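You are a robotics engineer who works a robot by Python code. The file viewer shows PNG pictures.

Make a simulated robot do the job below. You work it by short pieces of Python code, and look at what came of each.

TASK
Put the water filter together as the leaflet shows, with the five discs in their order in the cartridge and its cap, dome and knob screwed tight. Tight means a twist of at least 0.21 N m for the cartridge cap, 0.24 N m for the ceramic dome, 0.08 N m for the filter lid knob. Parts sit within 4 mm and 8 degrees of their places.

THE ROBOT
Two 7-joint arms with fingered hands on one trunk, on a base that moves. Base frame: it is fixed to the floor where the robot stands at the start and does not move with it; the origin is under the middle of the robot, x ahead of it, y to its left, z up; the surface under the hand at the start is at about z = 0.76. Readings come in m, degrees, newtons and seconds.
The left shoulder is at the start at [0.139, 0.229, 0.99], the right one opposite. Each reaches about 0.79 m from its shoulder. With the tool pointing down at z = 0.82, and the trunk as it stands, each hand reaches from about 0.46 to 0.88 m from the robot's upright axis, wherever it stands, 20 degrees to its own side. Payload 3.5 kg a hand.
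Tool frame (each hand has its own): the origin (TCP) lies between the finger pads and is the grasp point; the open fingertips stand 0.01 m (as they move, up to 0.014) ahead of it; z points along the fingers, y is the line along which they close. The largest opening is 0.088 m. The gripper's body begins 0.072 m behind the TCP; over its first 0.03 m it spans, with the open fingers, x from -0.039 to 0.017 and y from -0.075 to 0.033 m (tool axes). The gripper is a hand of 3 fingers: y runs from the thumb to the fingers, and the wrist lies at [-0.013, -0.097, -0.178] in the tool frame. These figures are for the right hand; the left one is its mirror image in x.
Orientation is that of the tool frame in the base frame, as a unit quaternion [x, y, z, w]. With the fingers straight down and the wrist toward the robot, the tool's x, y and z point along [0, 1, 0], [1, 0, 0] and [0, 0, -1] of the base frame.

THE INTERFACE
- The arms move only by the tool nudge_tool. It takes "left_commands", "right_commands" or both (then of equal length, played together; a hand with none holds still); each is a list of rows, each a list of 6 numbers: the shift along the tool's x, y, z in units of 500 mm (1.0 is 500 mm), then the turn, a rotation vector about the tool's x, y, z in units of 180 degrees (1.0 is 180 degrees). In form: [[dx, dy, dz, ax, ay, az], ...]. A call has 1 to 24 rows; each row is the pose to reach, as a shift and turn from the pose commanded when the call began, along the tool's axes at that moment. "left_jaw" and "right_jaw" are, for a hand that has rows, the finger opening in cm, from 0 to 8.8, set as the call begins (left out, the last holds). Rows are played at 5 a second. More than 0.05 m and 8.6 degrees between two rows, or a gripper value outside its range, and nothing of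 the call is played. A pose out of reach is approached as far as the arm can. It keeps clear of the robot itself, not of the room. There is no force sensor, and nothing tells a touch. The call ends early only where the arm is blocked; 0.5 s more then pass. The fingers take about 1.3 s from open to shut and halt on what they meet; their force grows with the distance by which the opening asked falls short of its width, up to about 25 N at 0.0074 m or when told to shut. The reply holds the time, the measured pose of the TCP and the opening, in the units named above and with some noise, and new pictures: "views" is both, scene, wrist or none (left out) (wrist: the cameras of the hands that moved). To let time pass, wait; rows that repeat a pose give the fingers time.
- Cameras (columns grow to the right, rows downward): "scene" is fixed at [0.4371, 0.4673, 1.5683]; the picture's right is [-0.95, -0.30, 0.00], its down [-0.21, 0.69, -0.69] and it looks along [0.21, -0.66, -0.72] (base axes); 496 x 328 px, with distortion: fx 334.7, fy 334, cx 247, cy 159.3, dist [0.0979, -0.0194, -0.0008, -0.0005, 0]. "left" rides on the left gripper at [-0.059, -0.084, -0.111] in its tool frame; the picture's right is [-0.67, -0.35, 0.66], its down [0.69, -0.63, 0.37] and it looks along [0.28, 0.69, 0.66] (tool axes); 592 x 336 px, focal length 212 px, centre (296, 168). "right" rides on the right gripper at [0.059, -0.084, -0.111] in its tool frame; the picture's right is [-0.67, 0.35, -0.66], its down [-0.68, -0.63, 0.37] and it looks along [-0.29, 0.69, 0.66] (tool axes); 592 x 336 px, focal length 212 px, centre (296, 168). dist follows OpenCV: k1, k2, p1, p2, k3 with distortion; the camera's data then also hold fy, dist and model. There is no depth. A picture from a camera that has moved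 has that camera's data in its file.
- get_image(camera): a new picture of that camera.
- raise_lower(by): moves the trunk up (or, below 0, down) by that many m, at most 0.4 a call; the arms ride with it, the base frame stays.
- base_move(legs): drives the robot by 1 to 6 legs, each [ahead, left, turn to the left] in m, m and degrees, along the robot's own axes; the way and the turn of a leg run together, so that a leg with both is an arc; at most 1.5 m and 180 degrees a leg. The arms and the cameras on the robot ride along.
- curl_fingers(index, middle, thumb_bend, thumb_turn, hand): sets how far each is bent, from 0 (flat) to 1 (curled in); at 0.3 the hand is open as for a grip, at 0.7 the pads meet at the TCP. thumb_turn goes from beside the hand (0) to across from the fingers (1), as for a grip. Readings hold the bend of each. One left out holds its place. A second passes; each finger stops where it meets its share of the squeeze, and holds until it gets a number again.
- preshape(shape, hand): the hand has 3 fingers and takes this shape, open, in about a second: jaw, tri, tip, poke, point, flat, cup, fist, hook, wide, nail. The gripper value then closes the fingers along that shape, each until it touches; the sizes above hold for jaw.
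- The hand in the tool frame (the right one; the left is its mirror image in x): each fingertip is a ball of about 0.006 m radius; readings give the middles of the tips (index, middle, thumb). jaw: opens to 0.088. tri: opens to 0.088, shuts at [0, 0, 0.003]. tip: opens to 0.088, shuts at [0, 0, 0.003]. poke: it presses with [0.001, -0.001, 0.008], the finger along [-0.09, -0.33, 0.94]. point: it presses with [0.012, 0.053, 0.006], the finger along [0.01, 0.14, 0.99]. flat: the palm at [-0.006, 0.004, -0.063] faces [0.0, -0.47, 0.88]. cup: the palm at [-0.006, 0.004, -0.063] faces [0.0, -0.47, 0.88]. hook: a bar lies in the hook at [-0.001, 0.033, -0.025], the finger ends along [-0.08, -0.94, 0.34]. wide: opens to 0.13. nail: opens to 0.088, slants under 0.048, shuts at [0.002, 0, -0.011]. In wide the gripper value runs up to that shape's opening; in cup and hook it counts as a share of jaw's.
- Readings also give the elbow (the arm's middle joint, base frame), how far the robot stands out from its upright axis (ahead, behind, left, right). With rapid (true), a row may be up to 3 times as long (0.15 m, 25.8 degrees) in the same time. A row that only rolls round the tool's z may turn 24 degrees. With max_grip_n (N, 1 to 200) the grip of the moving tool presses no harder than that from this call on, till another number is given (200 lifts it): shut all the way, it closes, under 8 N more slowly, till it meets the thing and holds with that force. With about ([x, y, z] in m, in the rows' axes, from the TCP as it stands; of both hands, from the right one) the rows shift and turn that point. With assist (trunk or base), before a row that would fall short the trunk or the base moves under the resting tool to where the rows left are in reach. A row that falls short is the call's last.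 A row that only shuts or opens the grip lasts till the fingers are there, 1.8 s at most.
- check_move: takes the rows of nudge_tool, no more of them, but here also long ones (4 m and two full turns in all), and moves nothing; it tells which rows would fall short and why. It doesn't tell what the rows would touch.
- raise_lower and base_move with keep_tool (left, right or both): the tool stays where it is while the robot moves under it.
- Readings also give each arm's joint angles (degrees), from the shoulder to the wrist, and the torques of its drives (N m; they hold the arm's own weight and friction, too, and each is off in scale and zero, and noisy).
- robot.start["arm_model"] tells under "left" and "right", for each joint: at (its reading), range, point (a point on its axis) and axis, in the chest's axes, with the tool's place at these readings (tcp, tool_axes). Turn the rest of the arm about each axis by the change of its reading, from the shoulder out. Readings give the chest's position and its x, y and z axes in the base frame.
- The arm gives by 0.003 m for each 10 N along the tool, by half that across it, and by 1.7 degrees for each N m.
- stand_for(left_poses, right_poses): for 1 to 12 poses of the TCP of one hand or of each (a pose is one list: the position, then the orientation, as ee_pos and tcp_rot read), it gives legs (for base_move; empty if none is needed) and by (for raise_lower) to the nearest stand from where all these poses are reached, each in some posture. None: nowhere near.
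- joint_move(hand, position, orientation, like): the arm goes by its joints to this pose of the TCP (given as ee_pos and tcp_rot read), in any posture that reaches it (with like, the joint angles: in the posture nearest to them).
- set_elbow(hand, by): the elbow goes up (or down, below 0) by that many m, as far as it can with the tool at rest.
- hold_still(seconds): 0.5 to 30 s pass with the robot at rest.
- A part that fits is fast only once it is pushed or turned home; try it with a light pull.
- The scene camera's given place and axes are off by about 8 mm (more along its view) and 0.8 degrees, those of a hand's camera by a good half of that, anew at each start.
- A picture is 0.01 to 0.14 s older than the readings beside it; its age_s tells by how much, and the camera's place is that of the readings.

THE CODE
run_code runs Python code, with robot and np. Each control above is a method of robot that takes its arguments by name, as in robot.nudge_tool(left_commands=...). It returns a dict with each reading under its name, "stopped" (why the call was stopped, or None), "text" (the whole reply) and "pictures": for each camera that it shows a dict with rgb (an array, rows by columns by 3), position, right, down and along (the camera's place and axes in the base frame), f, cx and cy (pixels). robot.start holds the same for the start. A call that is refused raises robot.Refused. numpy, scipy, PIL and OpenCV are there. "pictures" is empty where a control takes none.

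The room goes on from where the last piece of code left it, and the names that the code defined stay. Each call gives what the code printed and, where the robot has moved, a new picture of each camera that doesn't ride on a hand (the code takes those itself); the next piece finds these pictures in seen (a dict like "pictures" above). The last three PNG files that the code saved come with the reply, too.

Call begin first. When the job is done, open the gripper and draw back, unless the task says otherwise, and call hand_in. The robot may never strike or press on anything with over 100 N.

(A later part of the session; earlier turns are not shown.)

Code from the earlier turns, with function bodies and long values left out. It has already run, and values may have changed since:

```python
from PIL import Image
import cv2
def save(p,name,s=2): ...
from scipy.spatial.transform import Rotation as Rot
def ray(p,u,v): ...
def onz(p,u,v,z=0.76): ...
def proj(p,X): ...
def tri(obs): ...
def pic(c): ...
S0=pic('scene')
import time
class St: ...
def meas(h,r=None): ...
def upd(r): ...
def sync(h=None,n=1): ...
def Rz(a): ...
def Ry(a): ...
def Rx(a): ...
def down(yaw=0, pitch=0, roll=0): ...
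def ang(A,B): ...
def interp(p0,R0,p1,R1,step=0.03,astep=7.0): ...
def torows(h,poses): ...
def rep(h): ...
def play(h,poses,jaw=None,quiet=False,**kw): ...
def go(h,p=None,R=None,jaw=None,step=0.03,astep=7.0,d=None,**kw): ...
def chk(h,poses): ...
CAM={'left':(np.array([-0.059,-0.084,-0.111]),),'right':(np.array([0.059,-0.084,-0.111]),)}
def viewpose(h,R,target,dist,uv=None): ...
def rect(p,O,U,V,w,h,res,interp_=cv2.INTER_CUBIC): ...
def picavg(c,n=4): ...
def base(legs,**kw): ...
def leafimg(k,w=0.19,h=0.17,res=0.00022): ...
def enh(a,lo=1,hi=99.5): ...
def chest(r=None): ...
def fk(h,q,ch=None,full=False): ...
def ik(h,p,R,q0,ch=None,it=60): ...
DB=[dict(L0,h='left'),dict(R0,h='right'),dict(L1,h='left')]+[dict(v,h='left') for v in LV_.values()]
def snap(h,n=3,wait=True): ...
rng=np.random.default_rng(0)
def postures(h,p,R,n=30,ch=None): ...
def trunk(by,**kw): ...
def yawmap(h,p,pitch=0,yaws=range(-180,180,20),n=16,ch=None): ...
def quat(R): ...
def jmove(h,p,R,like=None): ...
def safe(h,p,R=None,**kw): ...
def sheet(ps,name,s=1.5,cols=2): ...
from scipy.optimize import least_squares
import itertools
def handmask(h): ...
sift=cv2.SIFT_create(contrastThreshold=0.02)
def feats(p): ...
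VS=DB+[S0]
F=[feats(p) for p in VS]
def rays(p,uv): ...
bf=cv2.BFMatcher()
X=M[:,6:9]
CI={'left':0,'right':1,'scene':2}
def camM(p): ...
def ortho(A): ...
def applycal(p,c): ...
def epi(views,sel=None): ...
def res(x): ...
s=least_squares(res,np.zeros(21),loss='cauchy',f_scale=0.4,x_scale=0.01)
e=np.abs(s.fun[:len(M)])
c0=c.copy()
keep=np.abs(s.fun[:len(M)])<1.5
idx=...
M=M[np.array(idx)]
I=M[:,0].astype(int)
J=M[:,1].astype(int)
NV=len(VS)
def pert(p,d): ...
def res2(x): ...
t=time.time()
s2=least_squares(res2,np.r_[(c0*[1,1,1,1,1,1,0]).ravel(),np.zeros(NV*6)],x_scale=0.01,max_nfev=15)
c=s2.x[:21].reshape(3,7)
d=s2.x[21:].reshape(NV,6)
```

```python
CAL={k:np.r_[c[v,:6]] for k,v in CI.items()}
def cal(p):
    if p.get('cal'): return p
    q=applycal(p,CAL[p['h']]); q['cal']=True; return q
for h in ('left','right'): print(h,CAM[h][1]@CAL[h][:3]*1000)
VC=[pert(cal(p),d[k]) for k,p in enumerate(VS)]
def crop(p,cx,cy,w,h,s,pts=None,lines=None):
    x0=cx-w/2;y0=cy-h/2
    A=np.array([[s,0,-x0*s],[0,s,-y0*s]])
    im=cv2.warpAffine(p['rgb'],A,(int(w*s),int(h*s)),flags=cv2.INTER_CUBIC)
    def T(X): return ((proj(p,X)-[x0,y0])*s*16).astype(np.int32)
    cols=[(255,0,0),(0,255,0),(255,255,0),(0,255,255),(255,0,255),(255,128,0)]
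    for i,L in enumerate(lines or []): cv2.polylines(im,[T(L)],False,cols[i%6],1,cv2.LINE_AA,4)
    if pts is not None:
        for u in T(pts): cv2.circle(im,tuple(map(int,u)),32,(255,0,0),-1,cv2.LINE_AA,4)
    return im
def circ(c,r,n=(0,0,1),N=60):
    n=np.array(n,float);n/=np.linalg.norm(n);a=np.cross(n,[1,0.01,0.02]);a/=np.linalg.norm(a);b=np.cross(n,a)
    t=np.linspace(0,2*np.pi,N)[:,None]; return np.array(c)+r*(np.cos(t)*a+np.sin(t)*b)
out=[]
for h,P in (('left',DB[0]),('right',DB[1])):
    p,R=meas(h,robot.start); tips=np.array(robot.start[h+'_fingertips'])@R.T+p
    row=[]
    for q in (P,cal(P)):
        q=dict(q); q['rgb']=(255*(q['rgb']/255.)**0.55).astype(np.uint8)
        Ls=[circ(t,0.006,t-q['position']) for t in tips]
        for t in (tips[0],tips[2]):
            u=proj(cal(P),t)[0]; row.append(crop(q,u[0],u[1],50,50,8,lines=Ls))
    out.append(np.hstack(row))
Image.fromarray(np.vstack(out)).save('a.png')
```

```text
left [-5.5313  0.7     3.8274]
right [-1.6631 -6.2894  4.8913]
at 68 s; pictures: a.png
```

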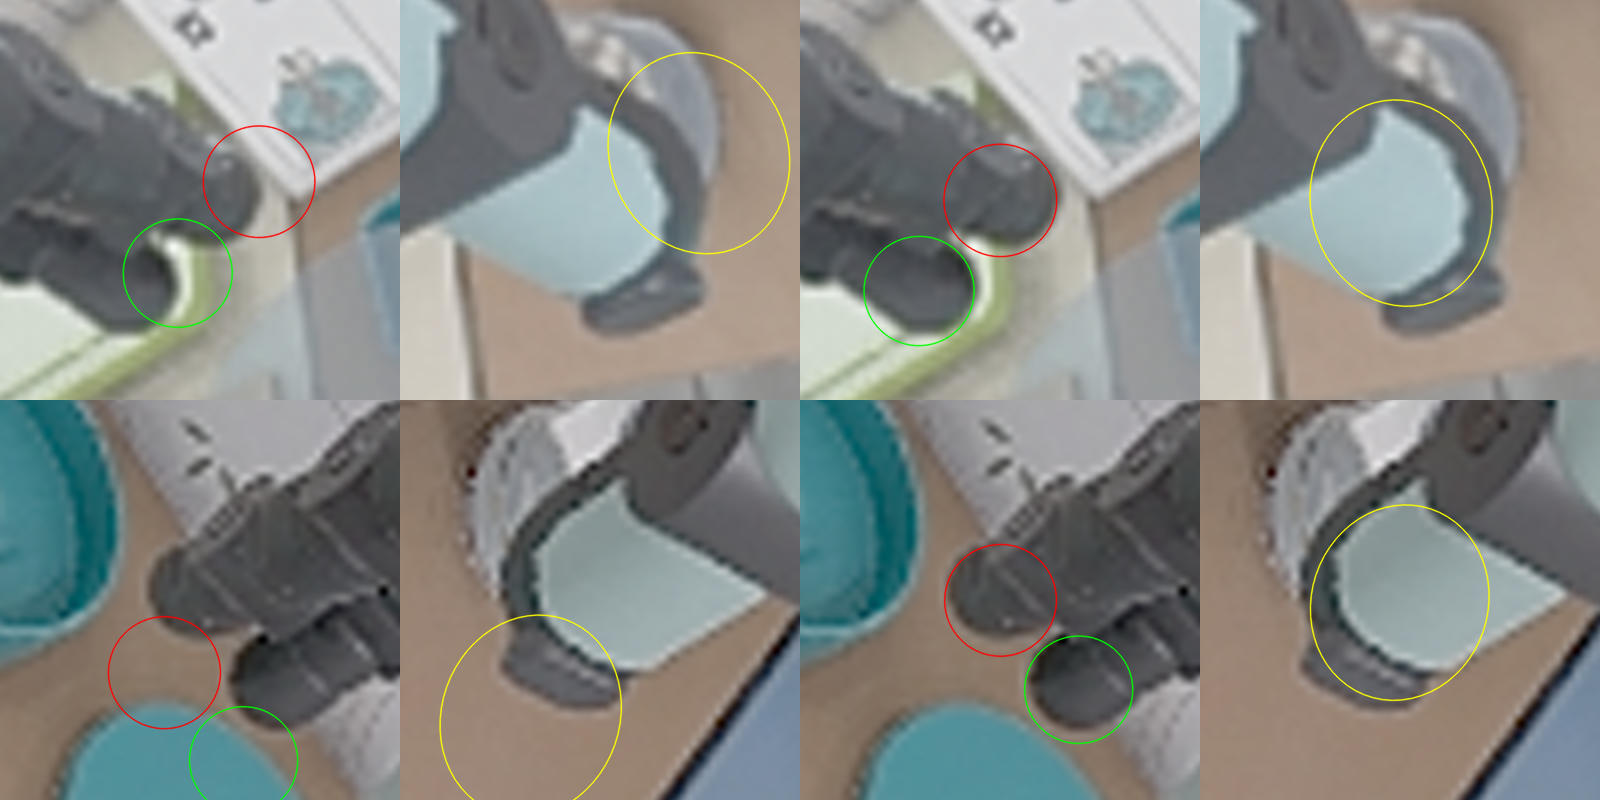

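```python
V=VC[:len(DB)]
def sh(i,x,y):
    k=(i-9) if i<14 else (i-14)
    return (V[i],(x-888*(k%2)+.5)/1.5-.5,(y-504*(k//2)+.5)/1.5-.5)
P0={}
for n,o in dict(yellow=[(9,782,83),(10,1477,36),(12,1346,748),(13,578,1229),(17,1108,696)],white=[(9,619,228),(10,1398,159),(12,1360,874),(13,544,1390)],
 green=[(10,1703,233),(11,645,654),(12,1638,779)],black=[(10,1653,322),(11,639,728),(12,1715,874)],stones=[(10,1565,430),(11,611,835)],
 hole=[(9,649,433),(10,1442,289),(11,490,767),(12,1517,981)],dometop=[(10,1565,166),(11,535,633),(12,1505,799),(18,195,1082)],
 knob=[(13,745,1150),(17,932,808),(18,262,1311)],washer=[(13,664,1120),(16,70,749),(17,1093,850),(18,331,1365)],
 red=[(14,411,273),(15,1224,192),(16,297,867),(19,1301,1384)],slid=[(14,247,427),(15,1065,411),(19,1050,1368)],lidstem=[(15,1287,130),(16,380,765),(17,1325,926),(19,1390,1405)],
 collarhole=[(15,1168,25),(16,232,648),(17,1238,783),(13,535,1146)],cart=[(14,364,339),(15,1171,275),(19,1198,1394)],basetop=[(14,267,224),(19,1230,1245)],
 capstem=[(9,722,263),(13,645,1398),(18,289,1135)],ring=[(14,70,120),(12,1547,660),(11,659,534),(19,1207,1104),(18,63,1247)],grid=[(13,711,1255),(12,1422,736),(18,271,1222),(14,218,62)]).items():
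    X,e=tri([sh(*a) for a in o]);P0[n]=X;print(n,X,np.round(e*1000,1))
from scipy.ndimage import map_coordinates,gaussian_filter
def fitedge(model,x0,views,rng_=(4,3,2,1.5),prior=None,verbose=True,mask=True,pol=None,sig=0.6):
    # model(x,view)-> list of polylines (N,3)
    x=np.array(x0,float); G=[gaussian_filter(np.sqrt(p['rgb'].astype(float)/255),(sig,sig,0)) for p in views]
    for r_ in rng_:
        T=[]
        for p,g in zip(views,G):
            Ls=model(x,p); U=[proj(p,L) for L in Ls]
            tn=np.vstack([np.gradient(u,axis=0) for u in U]); u=np.vstack(U); n=np.c_[-tn[:,1],tn[:,0]]; n/=np.linalg.norm(n,axis=1)[:,None]+1e-12
            ss=np.arange(-r_-0.5,r_+0.51,0.125); S=u[:,None,:]+ss[None,:,None]*n[:,None,:]
            pr=np.stack([map_coordinates(g[...,c_],[S[...,1],S[...,0]],order=1,mode='nearest') for c_ in range(3)],-1)
            gr=pr[:,8:]-pr[:,:-8]; sm=ss[4:-4]
            gm=np.linalg.norm(gr,axis=2) if pol is None else np.maximum(0,gr@np.array(pol,float))
            k=np.argmax(gm*np.exp(-0.5*(sm/(r_*1.2))**2),1); w=gm[np.arange(len(k)),k]
            H,W=p['rgb'].shape[:2]
            ok=(u[:,0]>3)&(u[:,0]<W-4)&(u[:,1]>3)&(u[:,1]<H-4)&(k>0)&(k<len(sm)-1)&(w>0.015)&((np.vstack(Ls)-p['position'])@p['along']>0.02)
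            if mask and p['h']!='scene':
                m=p.get('mask',None); m=handmask(p['h']) if m is None else m
                ok&=m[np.clip(u[:,1].astype(int),0,H-1),np.clip(u[:,0].astype(int),0,W-1)]>0
            T.append((u+sm[k][:,None]*n,n,ok*np.minimum(1,w/0.06)))
        def f(x):
            e=[((proj(p,np.vstack(model(x,p)))-t)*n).sum(1)*w for p,(t,n,w) in zip(views,T)]
            return np.r_[np.concatenate(e),(x-x0)/(np.array(prior) if prior is not None else 0.05)*0.3]
        so=least_squares(f,x,loss='cauchy',f_scale=0.4,x_scale=0.001,diff_step=None); x=so.x
    if verbose:
        ee=[((proj(p,np.vstack(model(x,p)))-t)*n).sum(1)[w>0.3] for p,(t,n,w) in zip(views,T)]
        print('fit',x,[(len(e),round(float(np.median(np.abs(e))),2)) if len(e) else 0 for e in ee])
    return x
mcirc=lambda x,p:[circ(x[:3],x[3])]
def show(views,c,size,model=None,x=None,name='a.png',px=420,cols=4,gam=0.8,extra=None):
    t=[]
    for p in views:
        u=proj(p,c)[0]; u2=proj(p,[np.array(c)+size/2*np.array(a) for a in np.r_[np.eye(3),-np.eye(3)]]); w=2*np.linalg.norm(u2-u,axis=1).max()
        q=dict(p); q['rgb']=(255*(p['rgb']/255.)**gam).astype(np.uint8)
        im=crop(q,u[0],u[1],w,w,px/w,lines=(model(x,p) if model else [])+(extra or [])); im=cv2.resize(im,(px,px))
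        cv2.putText(im,str(p.get('id','')),(5,20),0,0.7,(255,255,0),2); t.append(im)
    cols=min(cols,len(t))
    while len(t)%cols: t.append(np.zeros_like(t[0]))
    im=np.vstack([np.hstack(t[i:i+cols]) for i in range(0,len(t),cols)])
    if name: Image.fromarray(im).save(name)
    return im
for i,p in enumerate(V): p['id']=i
def vs(*a): return [V[i] for i in a]
O={}
ims=[]
for n,ii in dict(yellow=(9,13,17,18),white=(9,12,13,17),green=(0,10,11,12),black=(0,10,11,12),red=(14,15,16,19)).items():
    O[n]=fitedge(mcirc,np.r_[P0[n],0.021],vs(*ii)); ims.append(show(vs(*ii),O[n][:3],0.07,mcirc,O[n],None,px=300))
Image.fromarray(np.vstack(ims)).save('a.png')
```

```text
yellow [ 0.747  -0.292   0.7768] [0.7 0.2 0.9 0.6 0.7]
white [ 0.7932 -0.1115  0.7789] [2.4 0.3 1.6 1.3]
green [ 0.4972 -0.0713  0.7777] [0.5 0.2 0.6]
black [0.5069 0.0085 0.777 ] [1.2 0.8 0.6]
stones [0.5356 0.1159 0.7831] [0. 0.]
hole [0.6769 0.0375 0.7692] [0.1 0.6 0.3 0.6]
dometop [ 0.593  -0.0915  0.8373] [1.  1.  0.9 1.2]
knob [ 0.5932 -0.3276  0.7816] [0.1 0.3 0.3]
washer [ 0.6459 -0.4123  0.7658] [0.3 0.7 0.9 0.7]
red [ 0.6111 -0.6036  0.7732] [0.7 1.  0.5 0.7]
slid [ 0.3426 -0.5529  0.7776] [1.3 1.  1.5]
lidstem [ 0.7494 -0.6489  0.7908] [0.1 0.2 1.2 1.3]
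collarhole [ 0.8027 -0.452   0.7739] [2.  1.4 1.3 1.6]
cart [ 0.4685 -0.5806  0.8435] [0.4 0.3 0.5]
basetop [ 0.497  -0.4261  0.8401] [3.4 3.4]
capstem [ 0.6988 -0.1111  0.792 ] [2.1 1.1 1.2]
ring [ 0.4748 -0.2245  0.7701] [0.8 0.4 0.2 1.  0.3]
grid [ 0.6361 -0.2302  0.7813] [1.6 1.8 1.6 2.5]
fit [ 0.7495 -0.2932  0.7772  0.0236] [(60, 0.14), (60, 0.13), (60, 0.13), (60, 0.13)]
fit [ 0.7973 -0.1123  0.7768  0.0238] [(60, 0.13), 0, (60, 0.14), (60, 0.12)]
fit [ 0.4985 -0.0723  0.7777  0.0234] [(60, 0.13), (60, 0.14), (60, 0.25), (60, 0.12)]
fit [0.5076 0.008  0.7764 0.0232] [(60, 0.22), (60, 0.25), (59, 0.2), (54, 0.2)]
fit [ 0.6116 -0.605   0.7722  0.0228] [(34, 0.19), (60, 0.26), (60, 0.25), 0]
at 68 s; pictures: a.png
```

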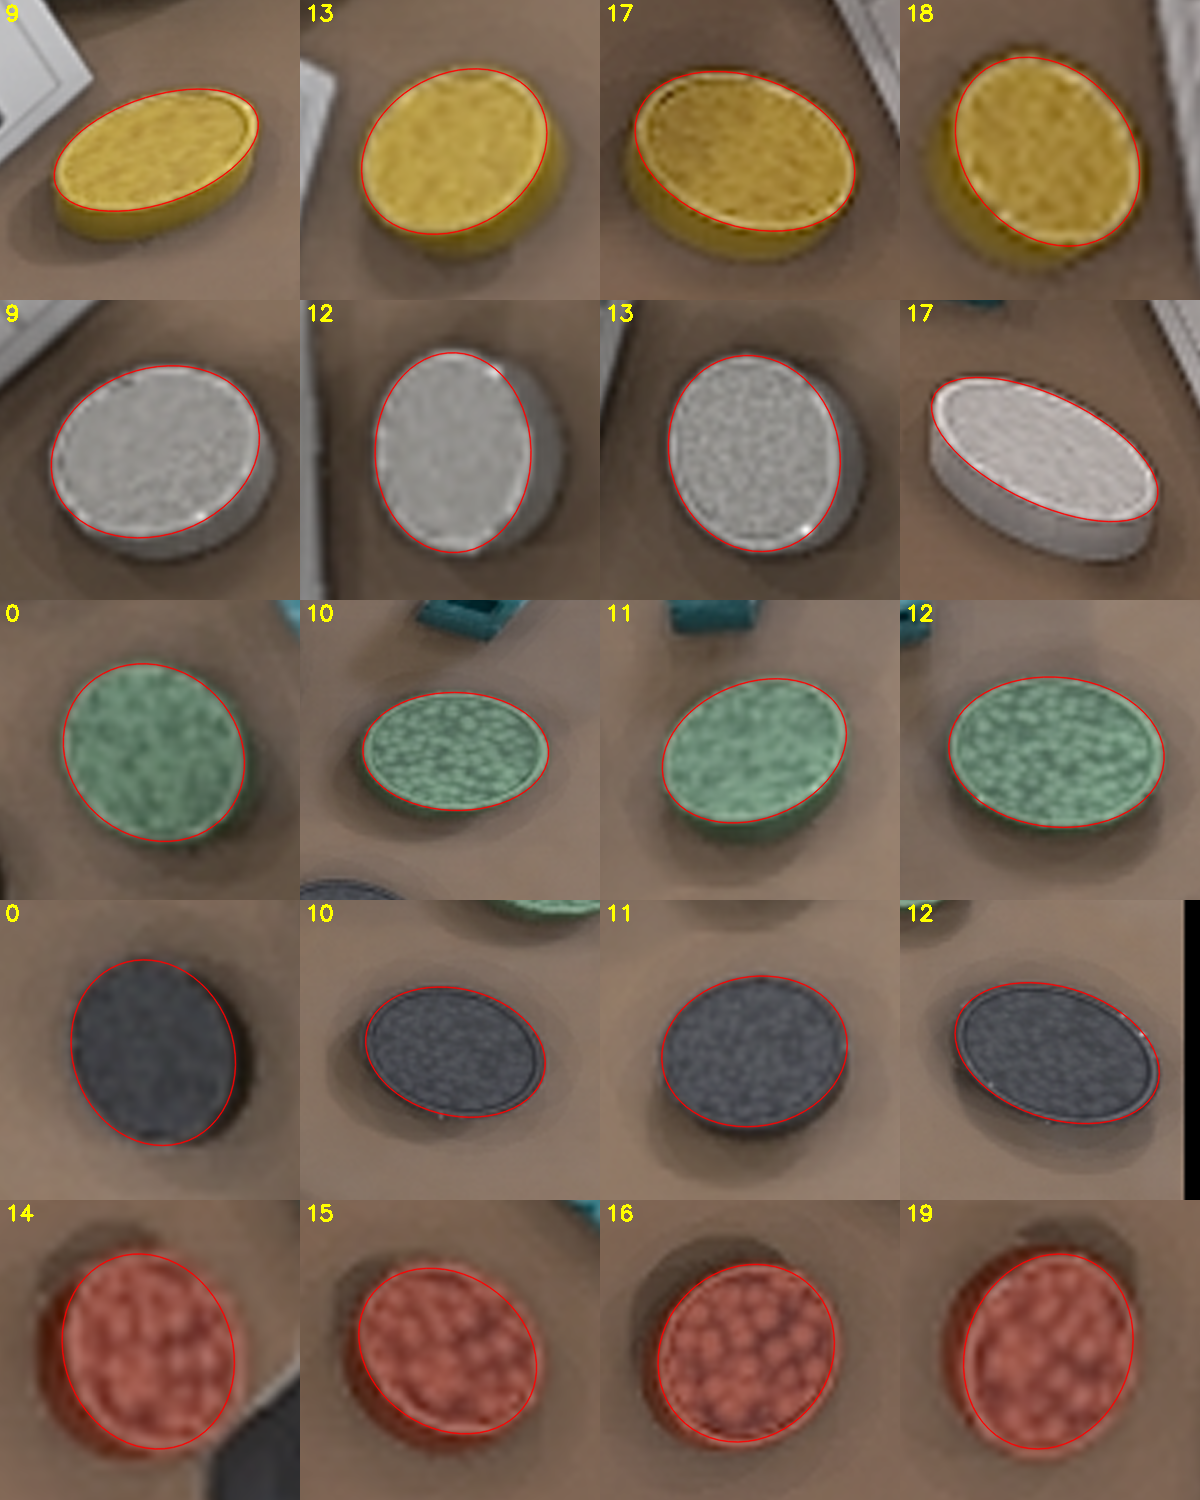

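```python
def fs(n,x0,ii,size,rng_=(8,6,4,3,2,1.5),px=400,**kw):
    O[n]=fitedge(mcirc,x0,vs(*ii),rng_,**kw); return show(vs(*ii),O[n][:3],size,mcirc,O[n],None,px=px)
ims=[fs('basetop',[0.497,-0.426,0.85,0.088],(1,14,19,12),0.24),
fs('collar',[0.8027,-0.452,0.795,0.082],(0,16,17,13),0.2),
fs('lid',[0.7494,-0.6489,0.772,0.082],(15,16,17,19),0.2)]
Image.fromarray(np.vstack(ims)).save('a.png')
ims=[show(vs(0,1,12,19),[0.4748,-0.2245,0.83],0.26,name=None,px=400),show(vs(9,10,11,0),[0.6769,0.0375,0.83],0.26,name=None,px=400),
show(vs(1,14,15,19),[0.4685,-0.5806,0.81],0.13,name=None,px=400)]
Image.fromarray(np.vstack(ims)).save('b.png')
```

```text
fit [ 0.5001 -0.4352  0.8726  0.0871] [(45, 0.13), (60, 0.13), (52, 0.19), (39, 0.13)]
fit [ 0.8056 -0.4495  0.7955  0.0787] [(59, 0.37), (56, 0.31), (51, 0.38), (59, 0.25)]
fit [ 0.7514 -0.6493  0.771   0.0829] [(60, 0.13), (48, 0.13), (26, 0.25), (25, 0.13)]
at 68 s; pictures: a.png, b.png
```

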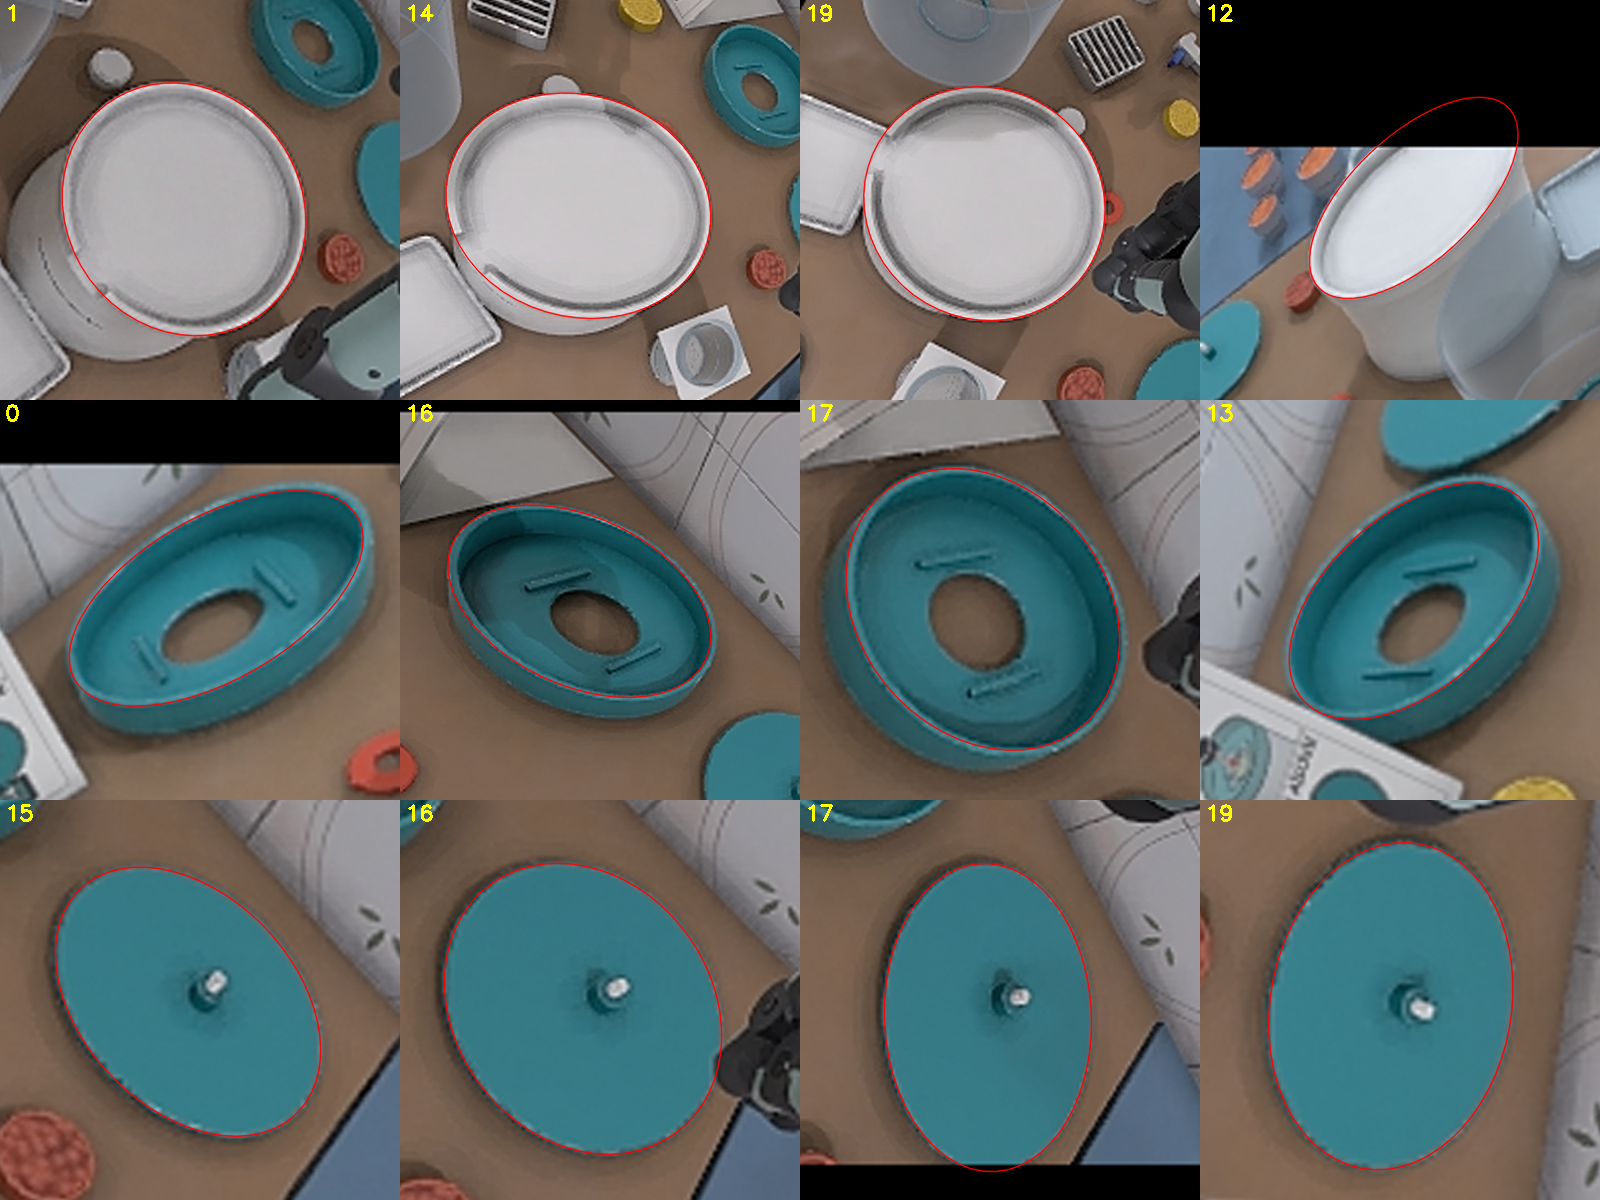

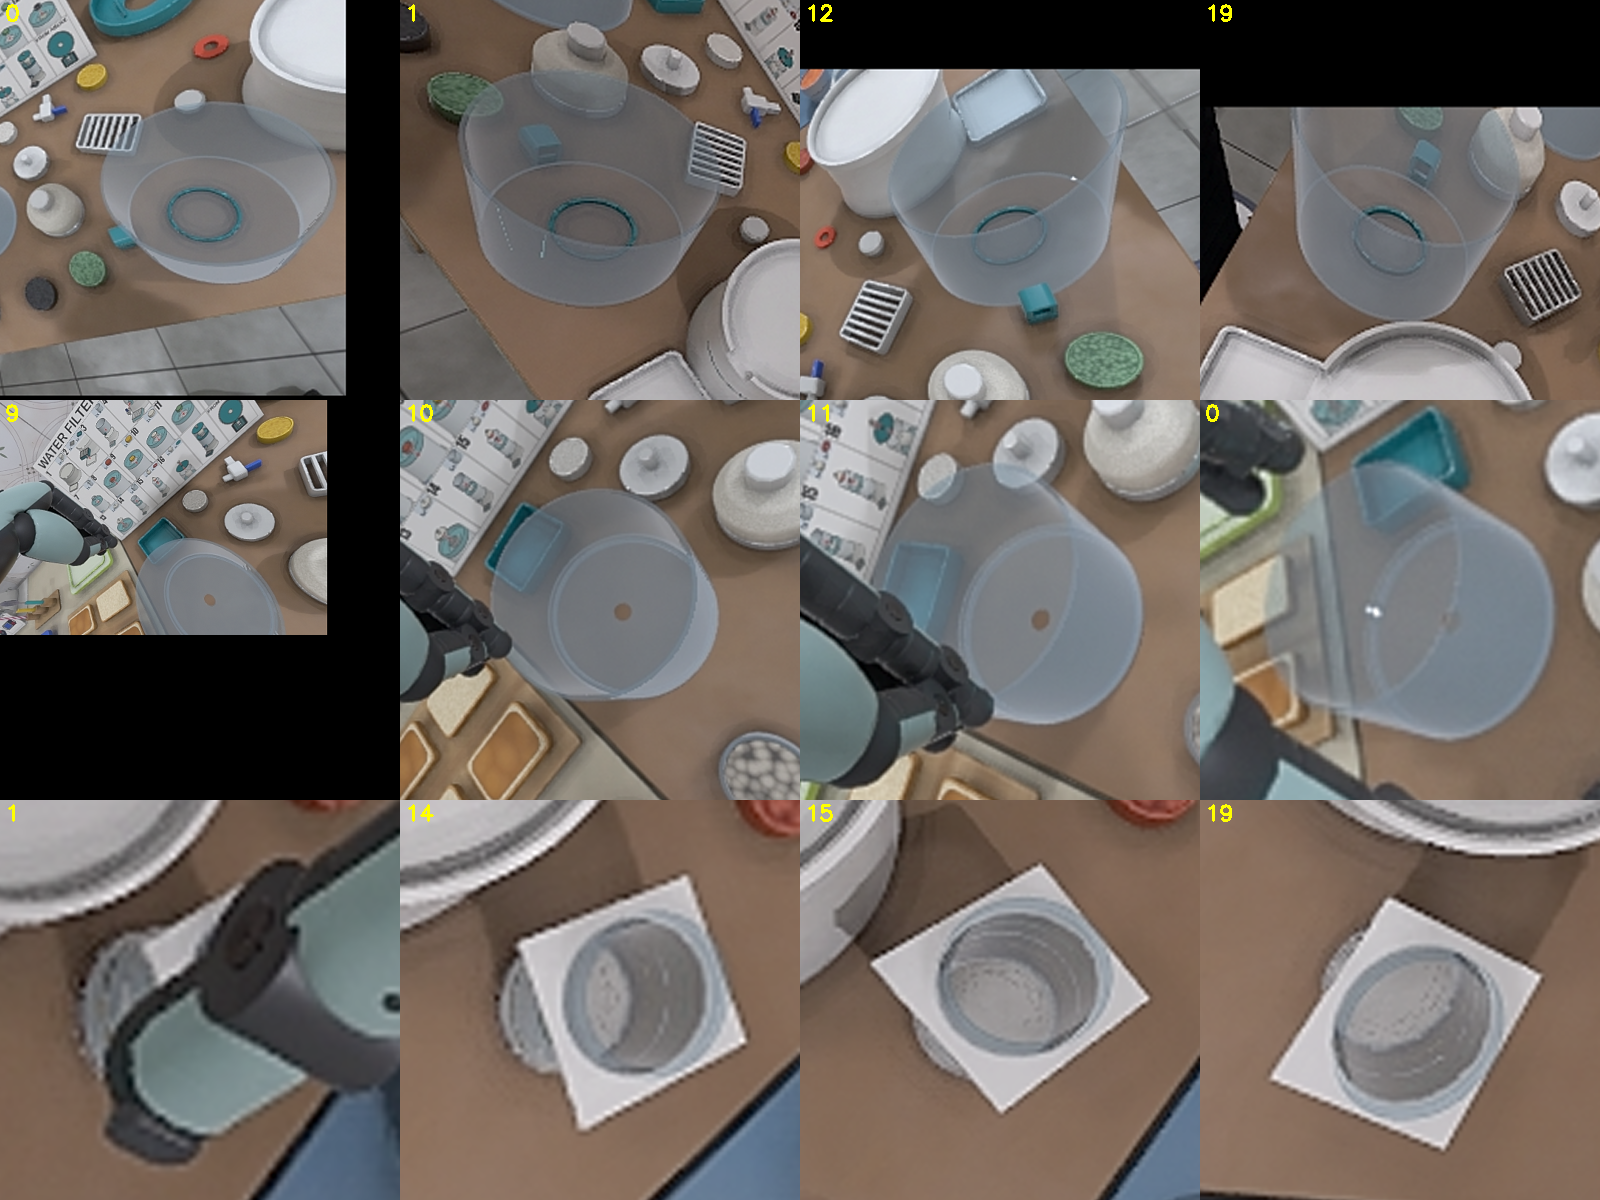

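```python
def rrect(c,a,b,yaw,r=0.004,N=10,Rm=None):
    # half sizes a (along yaw) and b
    P=[]
    cs=[(a-r,b-r),(-(a-r),b-r),(-(a-r),-(b-r)),(a-r,-(b-r))]
    for k in range(4):
        t=np.linspace(k*np.pi/2,(k+1)*np.pi/2,4); arc=np.array(cs[k])+r*np.c_[np.cos(t),np.sin(t)]
        nx=np.array(cs[(k+1)%4])+r*np.array([np.cos(t[-1]),np.sin(t[-1])])
        P+=list(arc)+list(np.linspace(arc[-1],nx,N+2)[1:-1])
    P.append(P[0]);P=np.c_[np.array(P),np.zeros(len(P))]
    return P@(Rz(yaw) if Rm is None else Rm).T+np.array(c)
mrect=lambda x,p:[rrect(x[:3],x[3],x[4],x[5]*1000)]
def top(p,c,size,z,px=400,yaw=0,grid=0.01,gam=0.8,lines=None):
    U=Rz(yaw)@np.array([0,-1.,0]);Vv=Rz(yaw)@np.array([-1.,0,0])
    Og=np.array([c[0],c[1],z])-size/2*(U+Vv)
    im=rect(p,Og,U,Vv,size*1.00001,size*1.00001,size/px); im=(255*(im/255.)**gam).astype(np.uint8); im=np.ascontiguousarray(im)
    if grid:
        n=int(size/2/grid)
        for i in range(-n,n+1):
            for j in range(-n,n+1):
                cv2.circle(im,(int(px/2+i*grid/size*px),int(px/2+j*grid/size*px)),2 if i==0 and j==0 else 1,(255,0,0) if (i==0 or j==0) else (255,255,0),-1)
    for L in lines or []:
        uv=np.c_[(L-Og)@U,(L-Og)@Vv]/size*px; cv2.polylines(im,[(uv*16).astype(np.int32)],False,(0,255,0),1,cv2.LINE_AA,4)
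    cv2.putText(im,str(p.get('id','')),(5,20),0,0.7,(255,255,0),2)
    return im
ims=[np.hstack([top(p,[0.6361,-0.2302],0.12,0.782) for p in vs(13,12,18,14)]),
np.hstack([top(p,[0.815,0.0],0.14,0.785) for p in vs(9,10,18,19)]),
np.hstack([top(p,[0.37,-0.40],0.14,0.772) for p in vs(1,14,19,12)])]
Image.fromarray(np.vstack(ims)).save('a.png')
```

```text
at 68 s; pictures: a.png
```

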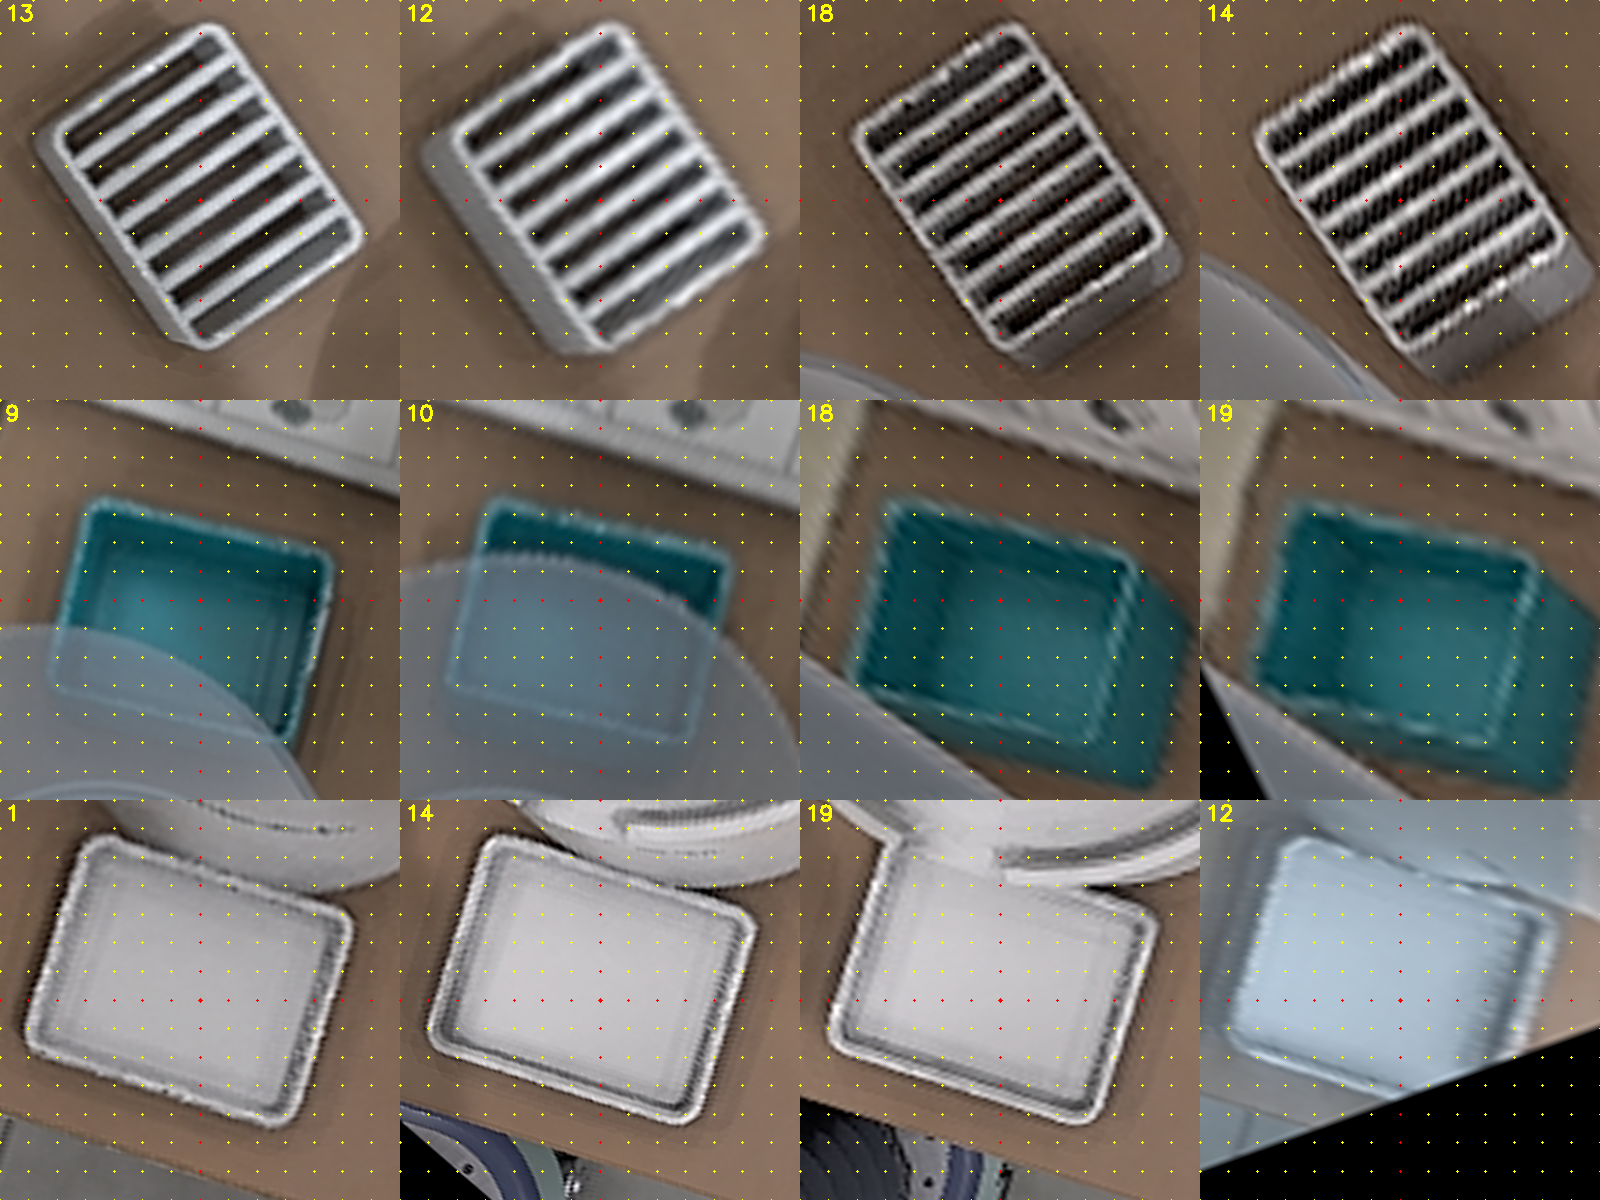

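```python
pr=[0.05]*6
O['grid']=fitedge(mrect,[0.640,-0.232,0.782,0.0305,0.0405,-0.057],vs(13,12,18,14,10),(2,1.5,1))
O['tray']=fitedge(mrect,[0.808,0.004,0.785,0.035,0.045,-0.014],vs(9,10,18,19),(2,1.5,1))
O['plate']=fitedge(mrect,[0.377,-0.396,0.771,0.04,0.05,-0.017],vs(1,14,19),(2,1.5,1))
ims=[]
for n,ii in dict(grid=(13,12,18,14),tray=(9,10,18,19),plate=(1,14,19,12)).items():
    x=O[n]; ims.append(show(vs(*ii),x[:3],0.13,mrect,x,None,px=400,extra=[rrect([x[0],x[1],0.762],x[3],x[4],x[5]*1000)]))
Image.fromarray(np.vstack(ims)).save('a.png')
ims=[]
for n,ii,sz in (('knob',(13,17,18,12),0.05),('dometop',(10,11,12,18),0.15),('capstem',(9,13,17,18),0.1),('stones',(10,11,0,20),0.1)):
    ims.append(show([VC[i] for i in ii],P0[n]-[0,0,0.03 if n=='dometop' else 0.005],sz,name=None,px=400))
Image.fromarray(np.vstack(ims)).save('b.png')
```

```text
fit [ 0.6403 -0.2316  0.7848  0.0295  0.0408 -0.0554] [(51, 0.3), (54, 0.28), (55, 0.34), (47, 0.26), (55, 0.1)]
fit [ 0.8084  0.0056  0.7812  0.0331  0.0438 -0.0134] [(53, 0.21), (51, 0.11), (52, 0.18), (57, 0.14)]
fit [ 0.3766 -0.3963  0.7694  0.0398  0.0504 -0.0174] [(52, 0.16), (49, 0.22), (50, 0.22)]
at 68 s; pictures: a.png, b.png
```

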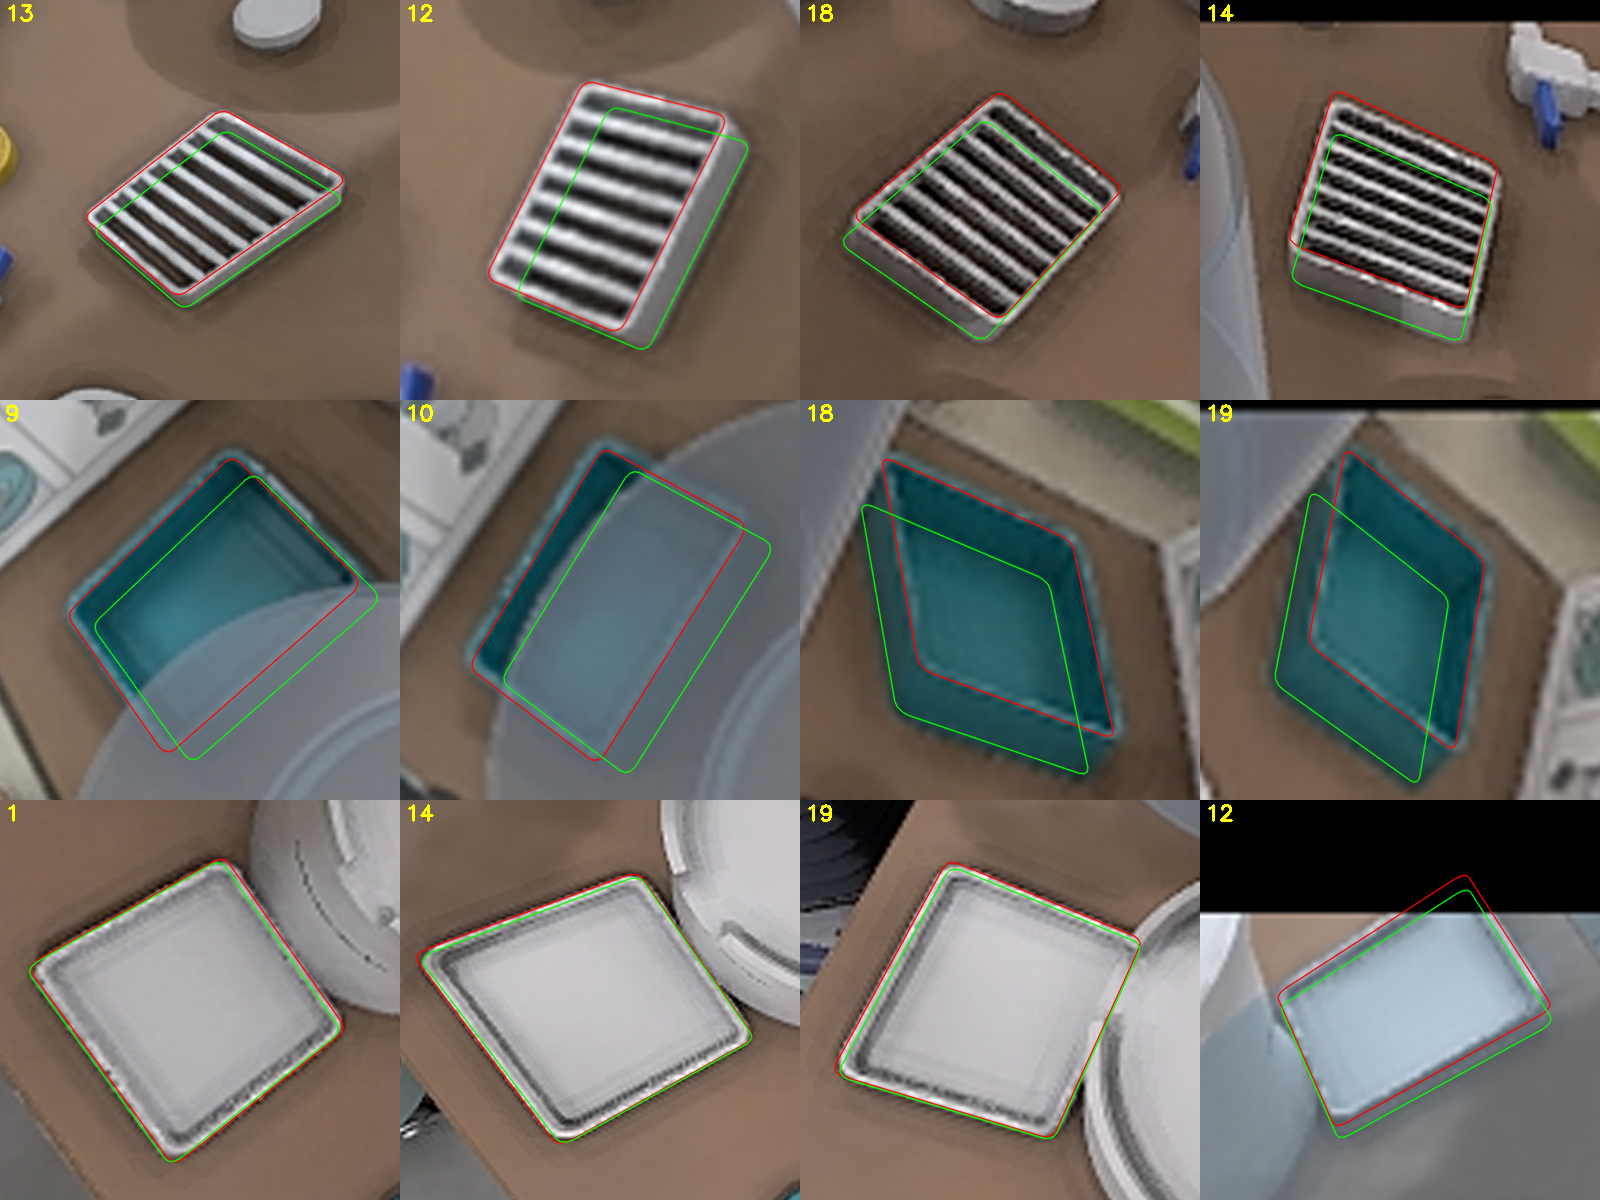

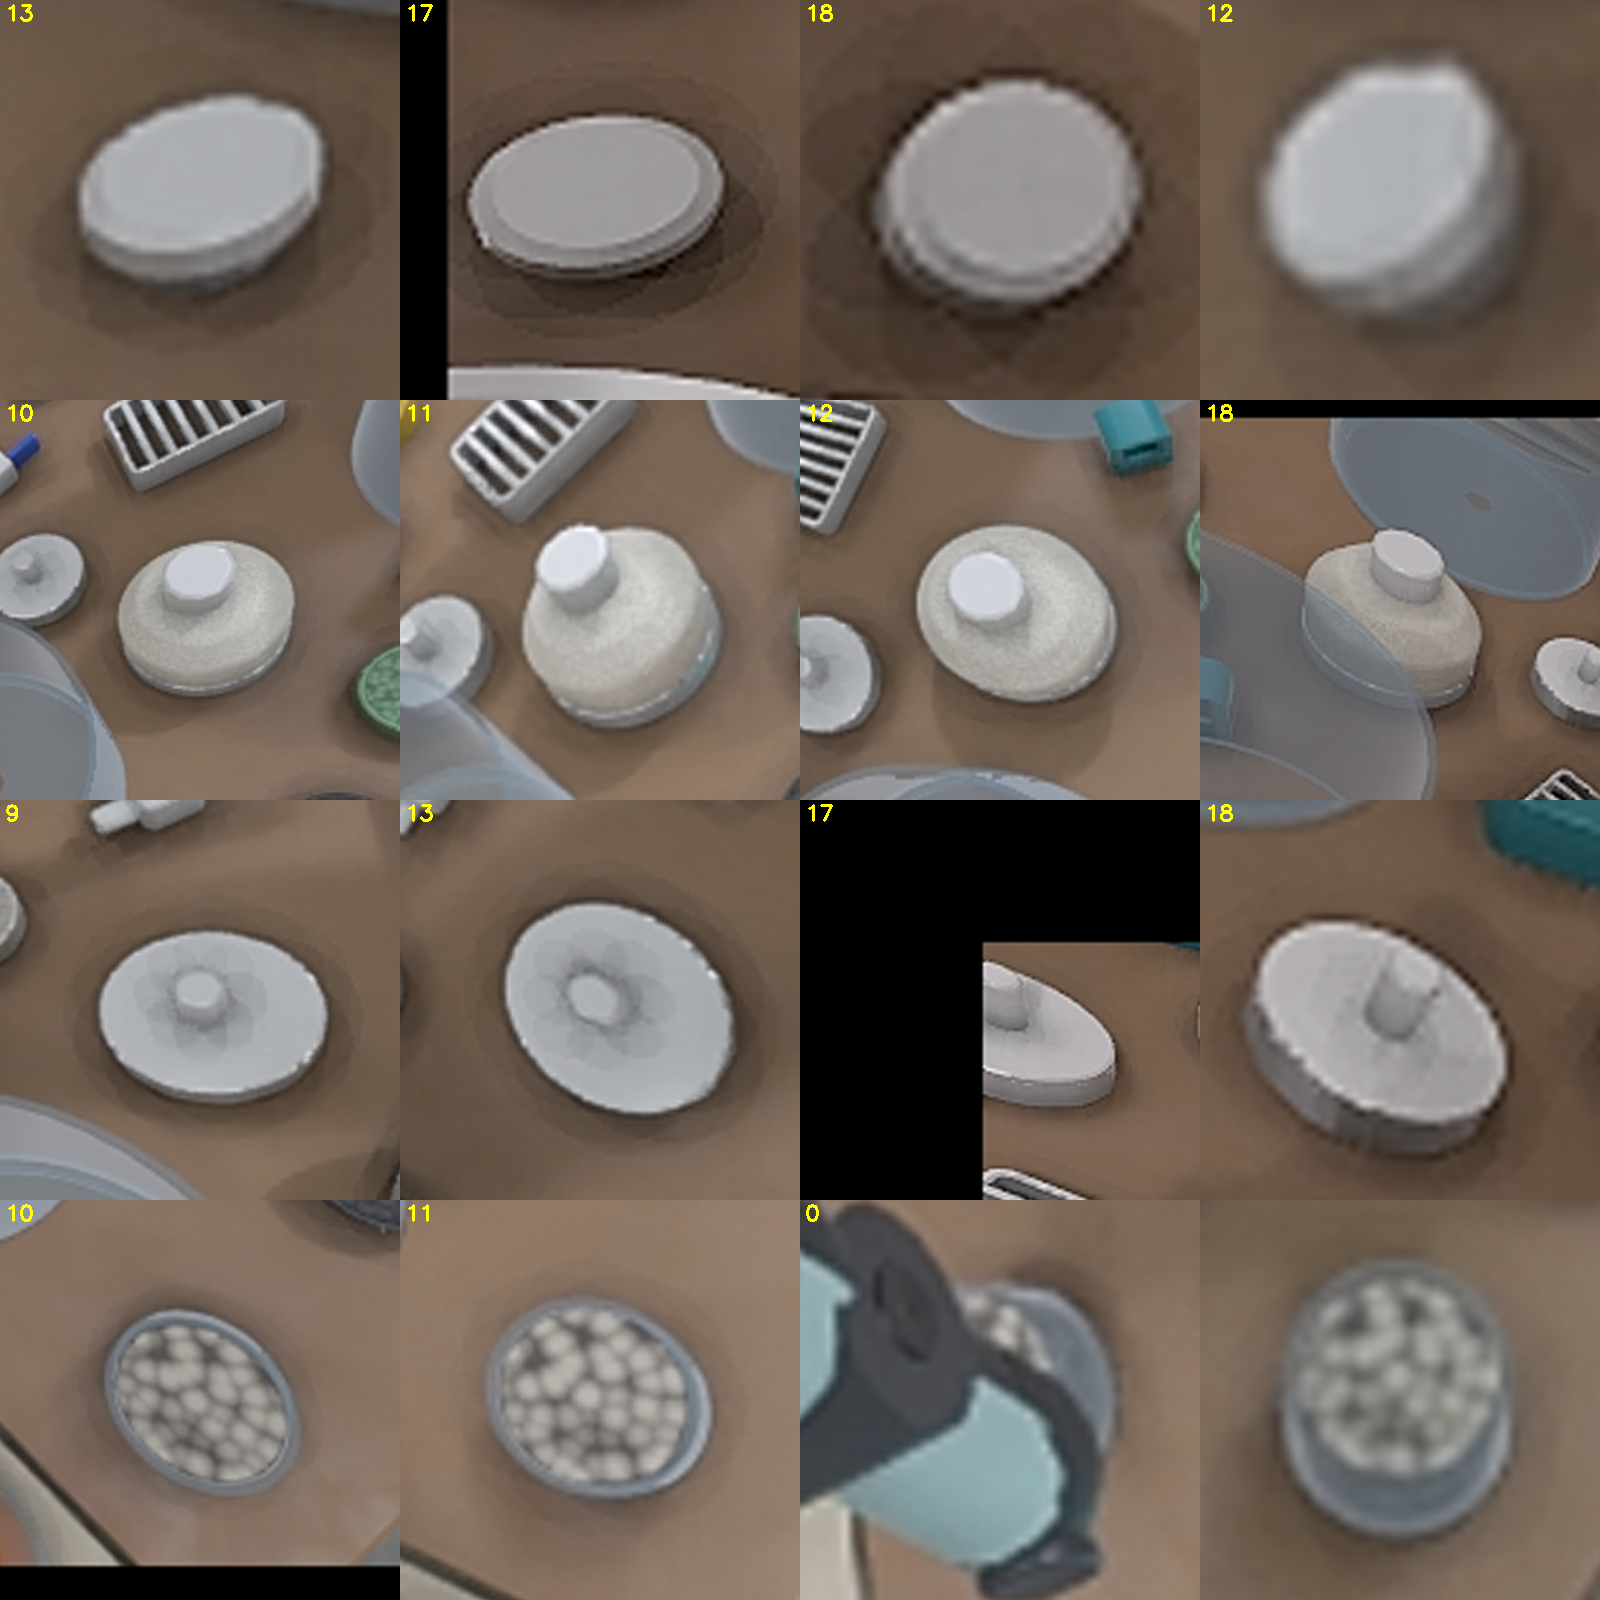

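```python
TZ=0.7615
RT=Rz(-17)
def T(u,v,z): return RT@np.array([u,v,z])
def uv(p): return RT.T@np.array(p)[:3]
safe('right',T(0.62,-0.24,1.15),down(-17),jaw=5)
R=down(-95,55); p=viewpose('left',R,T(0.57,-0.24,1.23),0.33,(440,168)); print(uv(p))
safe('left',p,R)
h1=cal(snap('left')); h1['tool']=meas('right')
def toolview(P,plane='yz',size=0.3,px=800,off=0,c=(0,-0.05,-0.1)):
    p,R=P['tool']; U=R[:,1] if plane=='yz' else R[:,0]; Vv=R[:,2]; N=R[:,0] if plane=='yz' else R[:,1]
    cu=c[1] if plane=='yz' else c[0]
    Og=p+(cu-size/2)*U+(c[2]-size/2)*Vv+off*N
    im=np.ascontiguousarray((255*(rect(P,Og,U,Vv,size*1.00001,size*1.00001,size/px)/255.)**0.7).astype(np.uint8))
    for a in np.arange(-0.3,0.3,0.02):
        x=int((a-cu+size/2)/size*px); y=int((a-c[2]+size/2)/size*px)
        cv2.putText(im,'%d'%round(a*1000),(x-12,12),0,0.4,(255,0,0),1); cv2.putText(im,'%d'%round(a*1000),(0,y+4),0,0.4,(255,0,0),1)
        for b in np.arange(-0.3,0.3,0.02): cv2.circle(im,(x,int((b-c[2]+size/2)/size*px)),2,(255,0,0) if abs(a)<1e-6 or abs(b)<1e-6 else (255,255,0),-1)
    return im
safe('right',T(0.62,-0.24,1.15),down(73))
h2=cal(snap('left')); h2['tool']=meas('right')
Image.fromarray(np.hstack([toolview(h1),toolview(h2,'xz',off=-0.03)])).save('a.png')
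sheet([h1,h2],'b.png')
```

```text
right p [ 0.5226 -0.4109  1.1493] err mm [-0.1 -0.1 -0.7] deg 0.2 w 0.049 q [78.5, 72.0, -44.2, 110.3, 104.8, -105.9, 87.1] t 70.1
[ 0.636  -0.0416  1.3074]
left p [ 0.5962 -0.2263  1.3088] err mm [ 0.1 -0.5  1.4] deg 0.3 w 0.0001 q [75.6, 30.7, -19.3, 86.0, 116.7, -57.5, -9.9] t 73.3
right p [ 0.5225 -0.4114  1.1508] err mm [-0.2 -0.6  0.8] deg 0.3 w 0.049 q [74.8, 59.0, -31.5, 76.6, 152.3, -121.9, -8.9] t 76.9
at 77 s; pictures: scene, a.png, b.png
```

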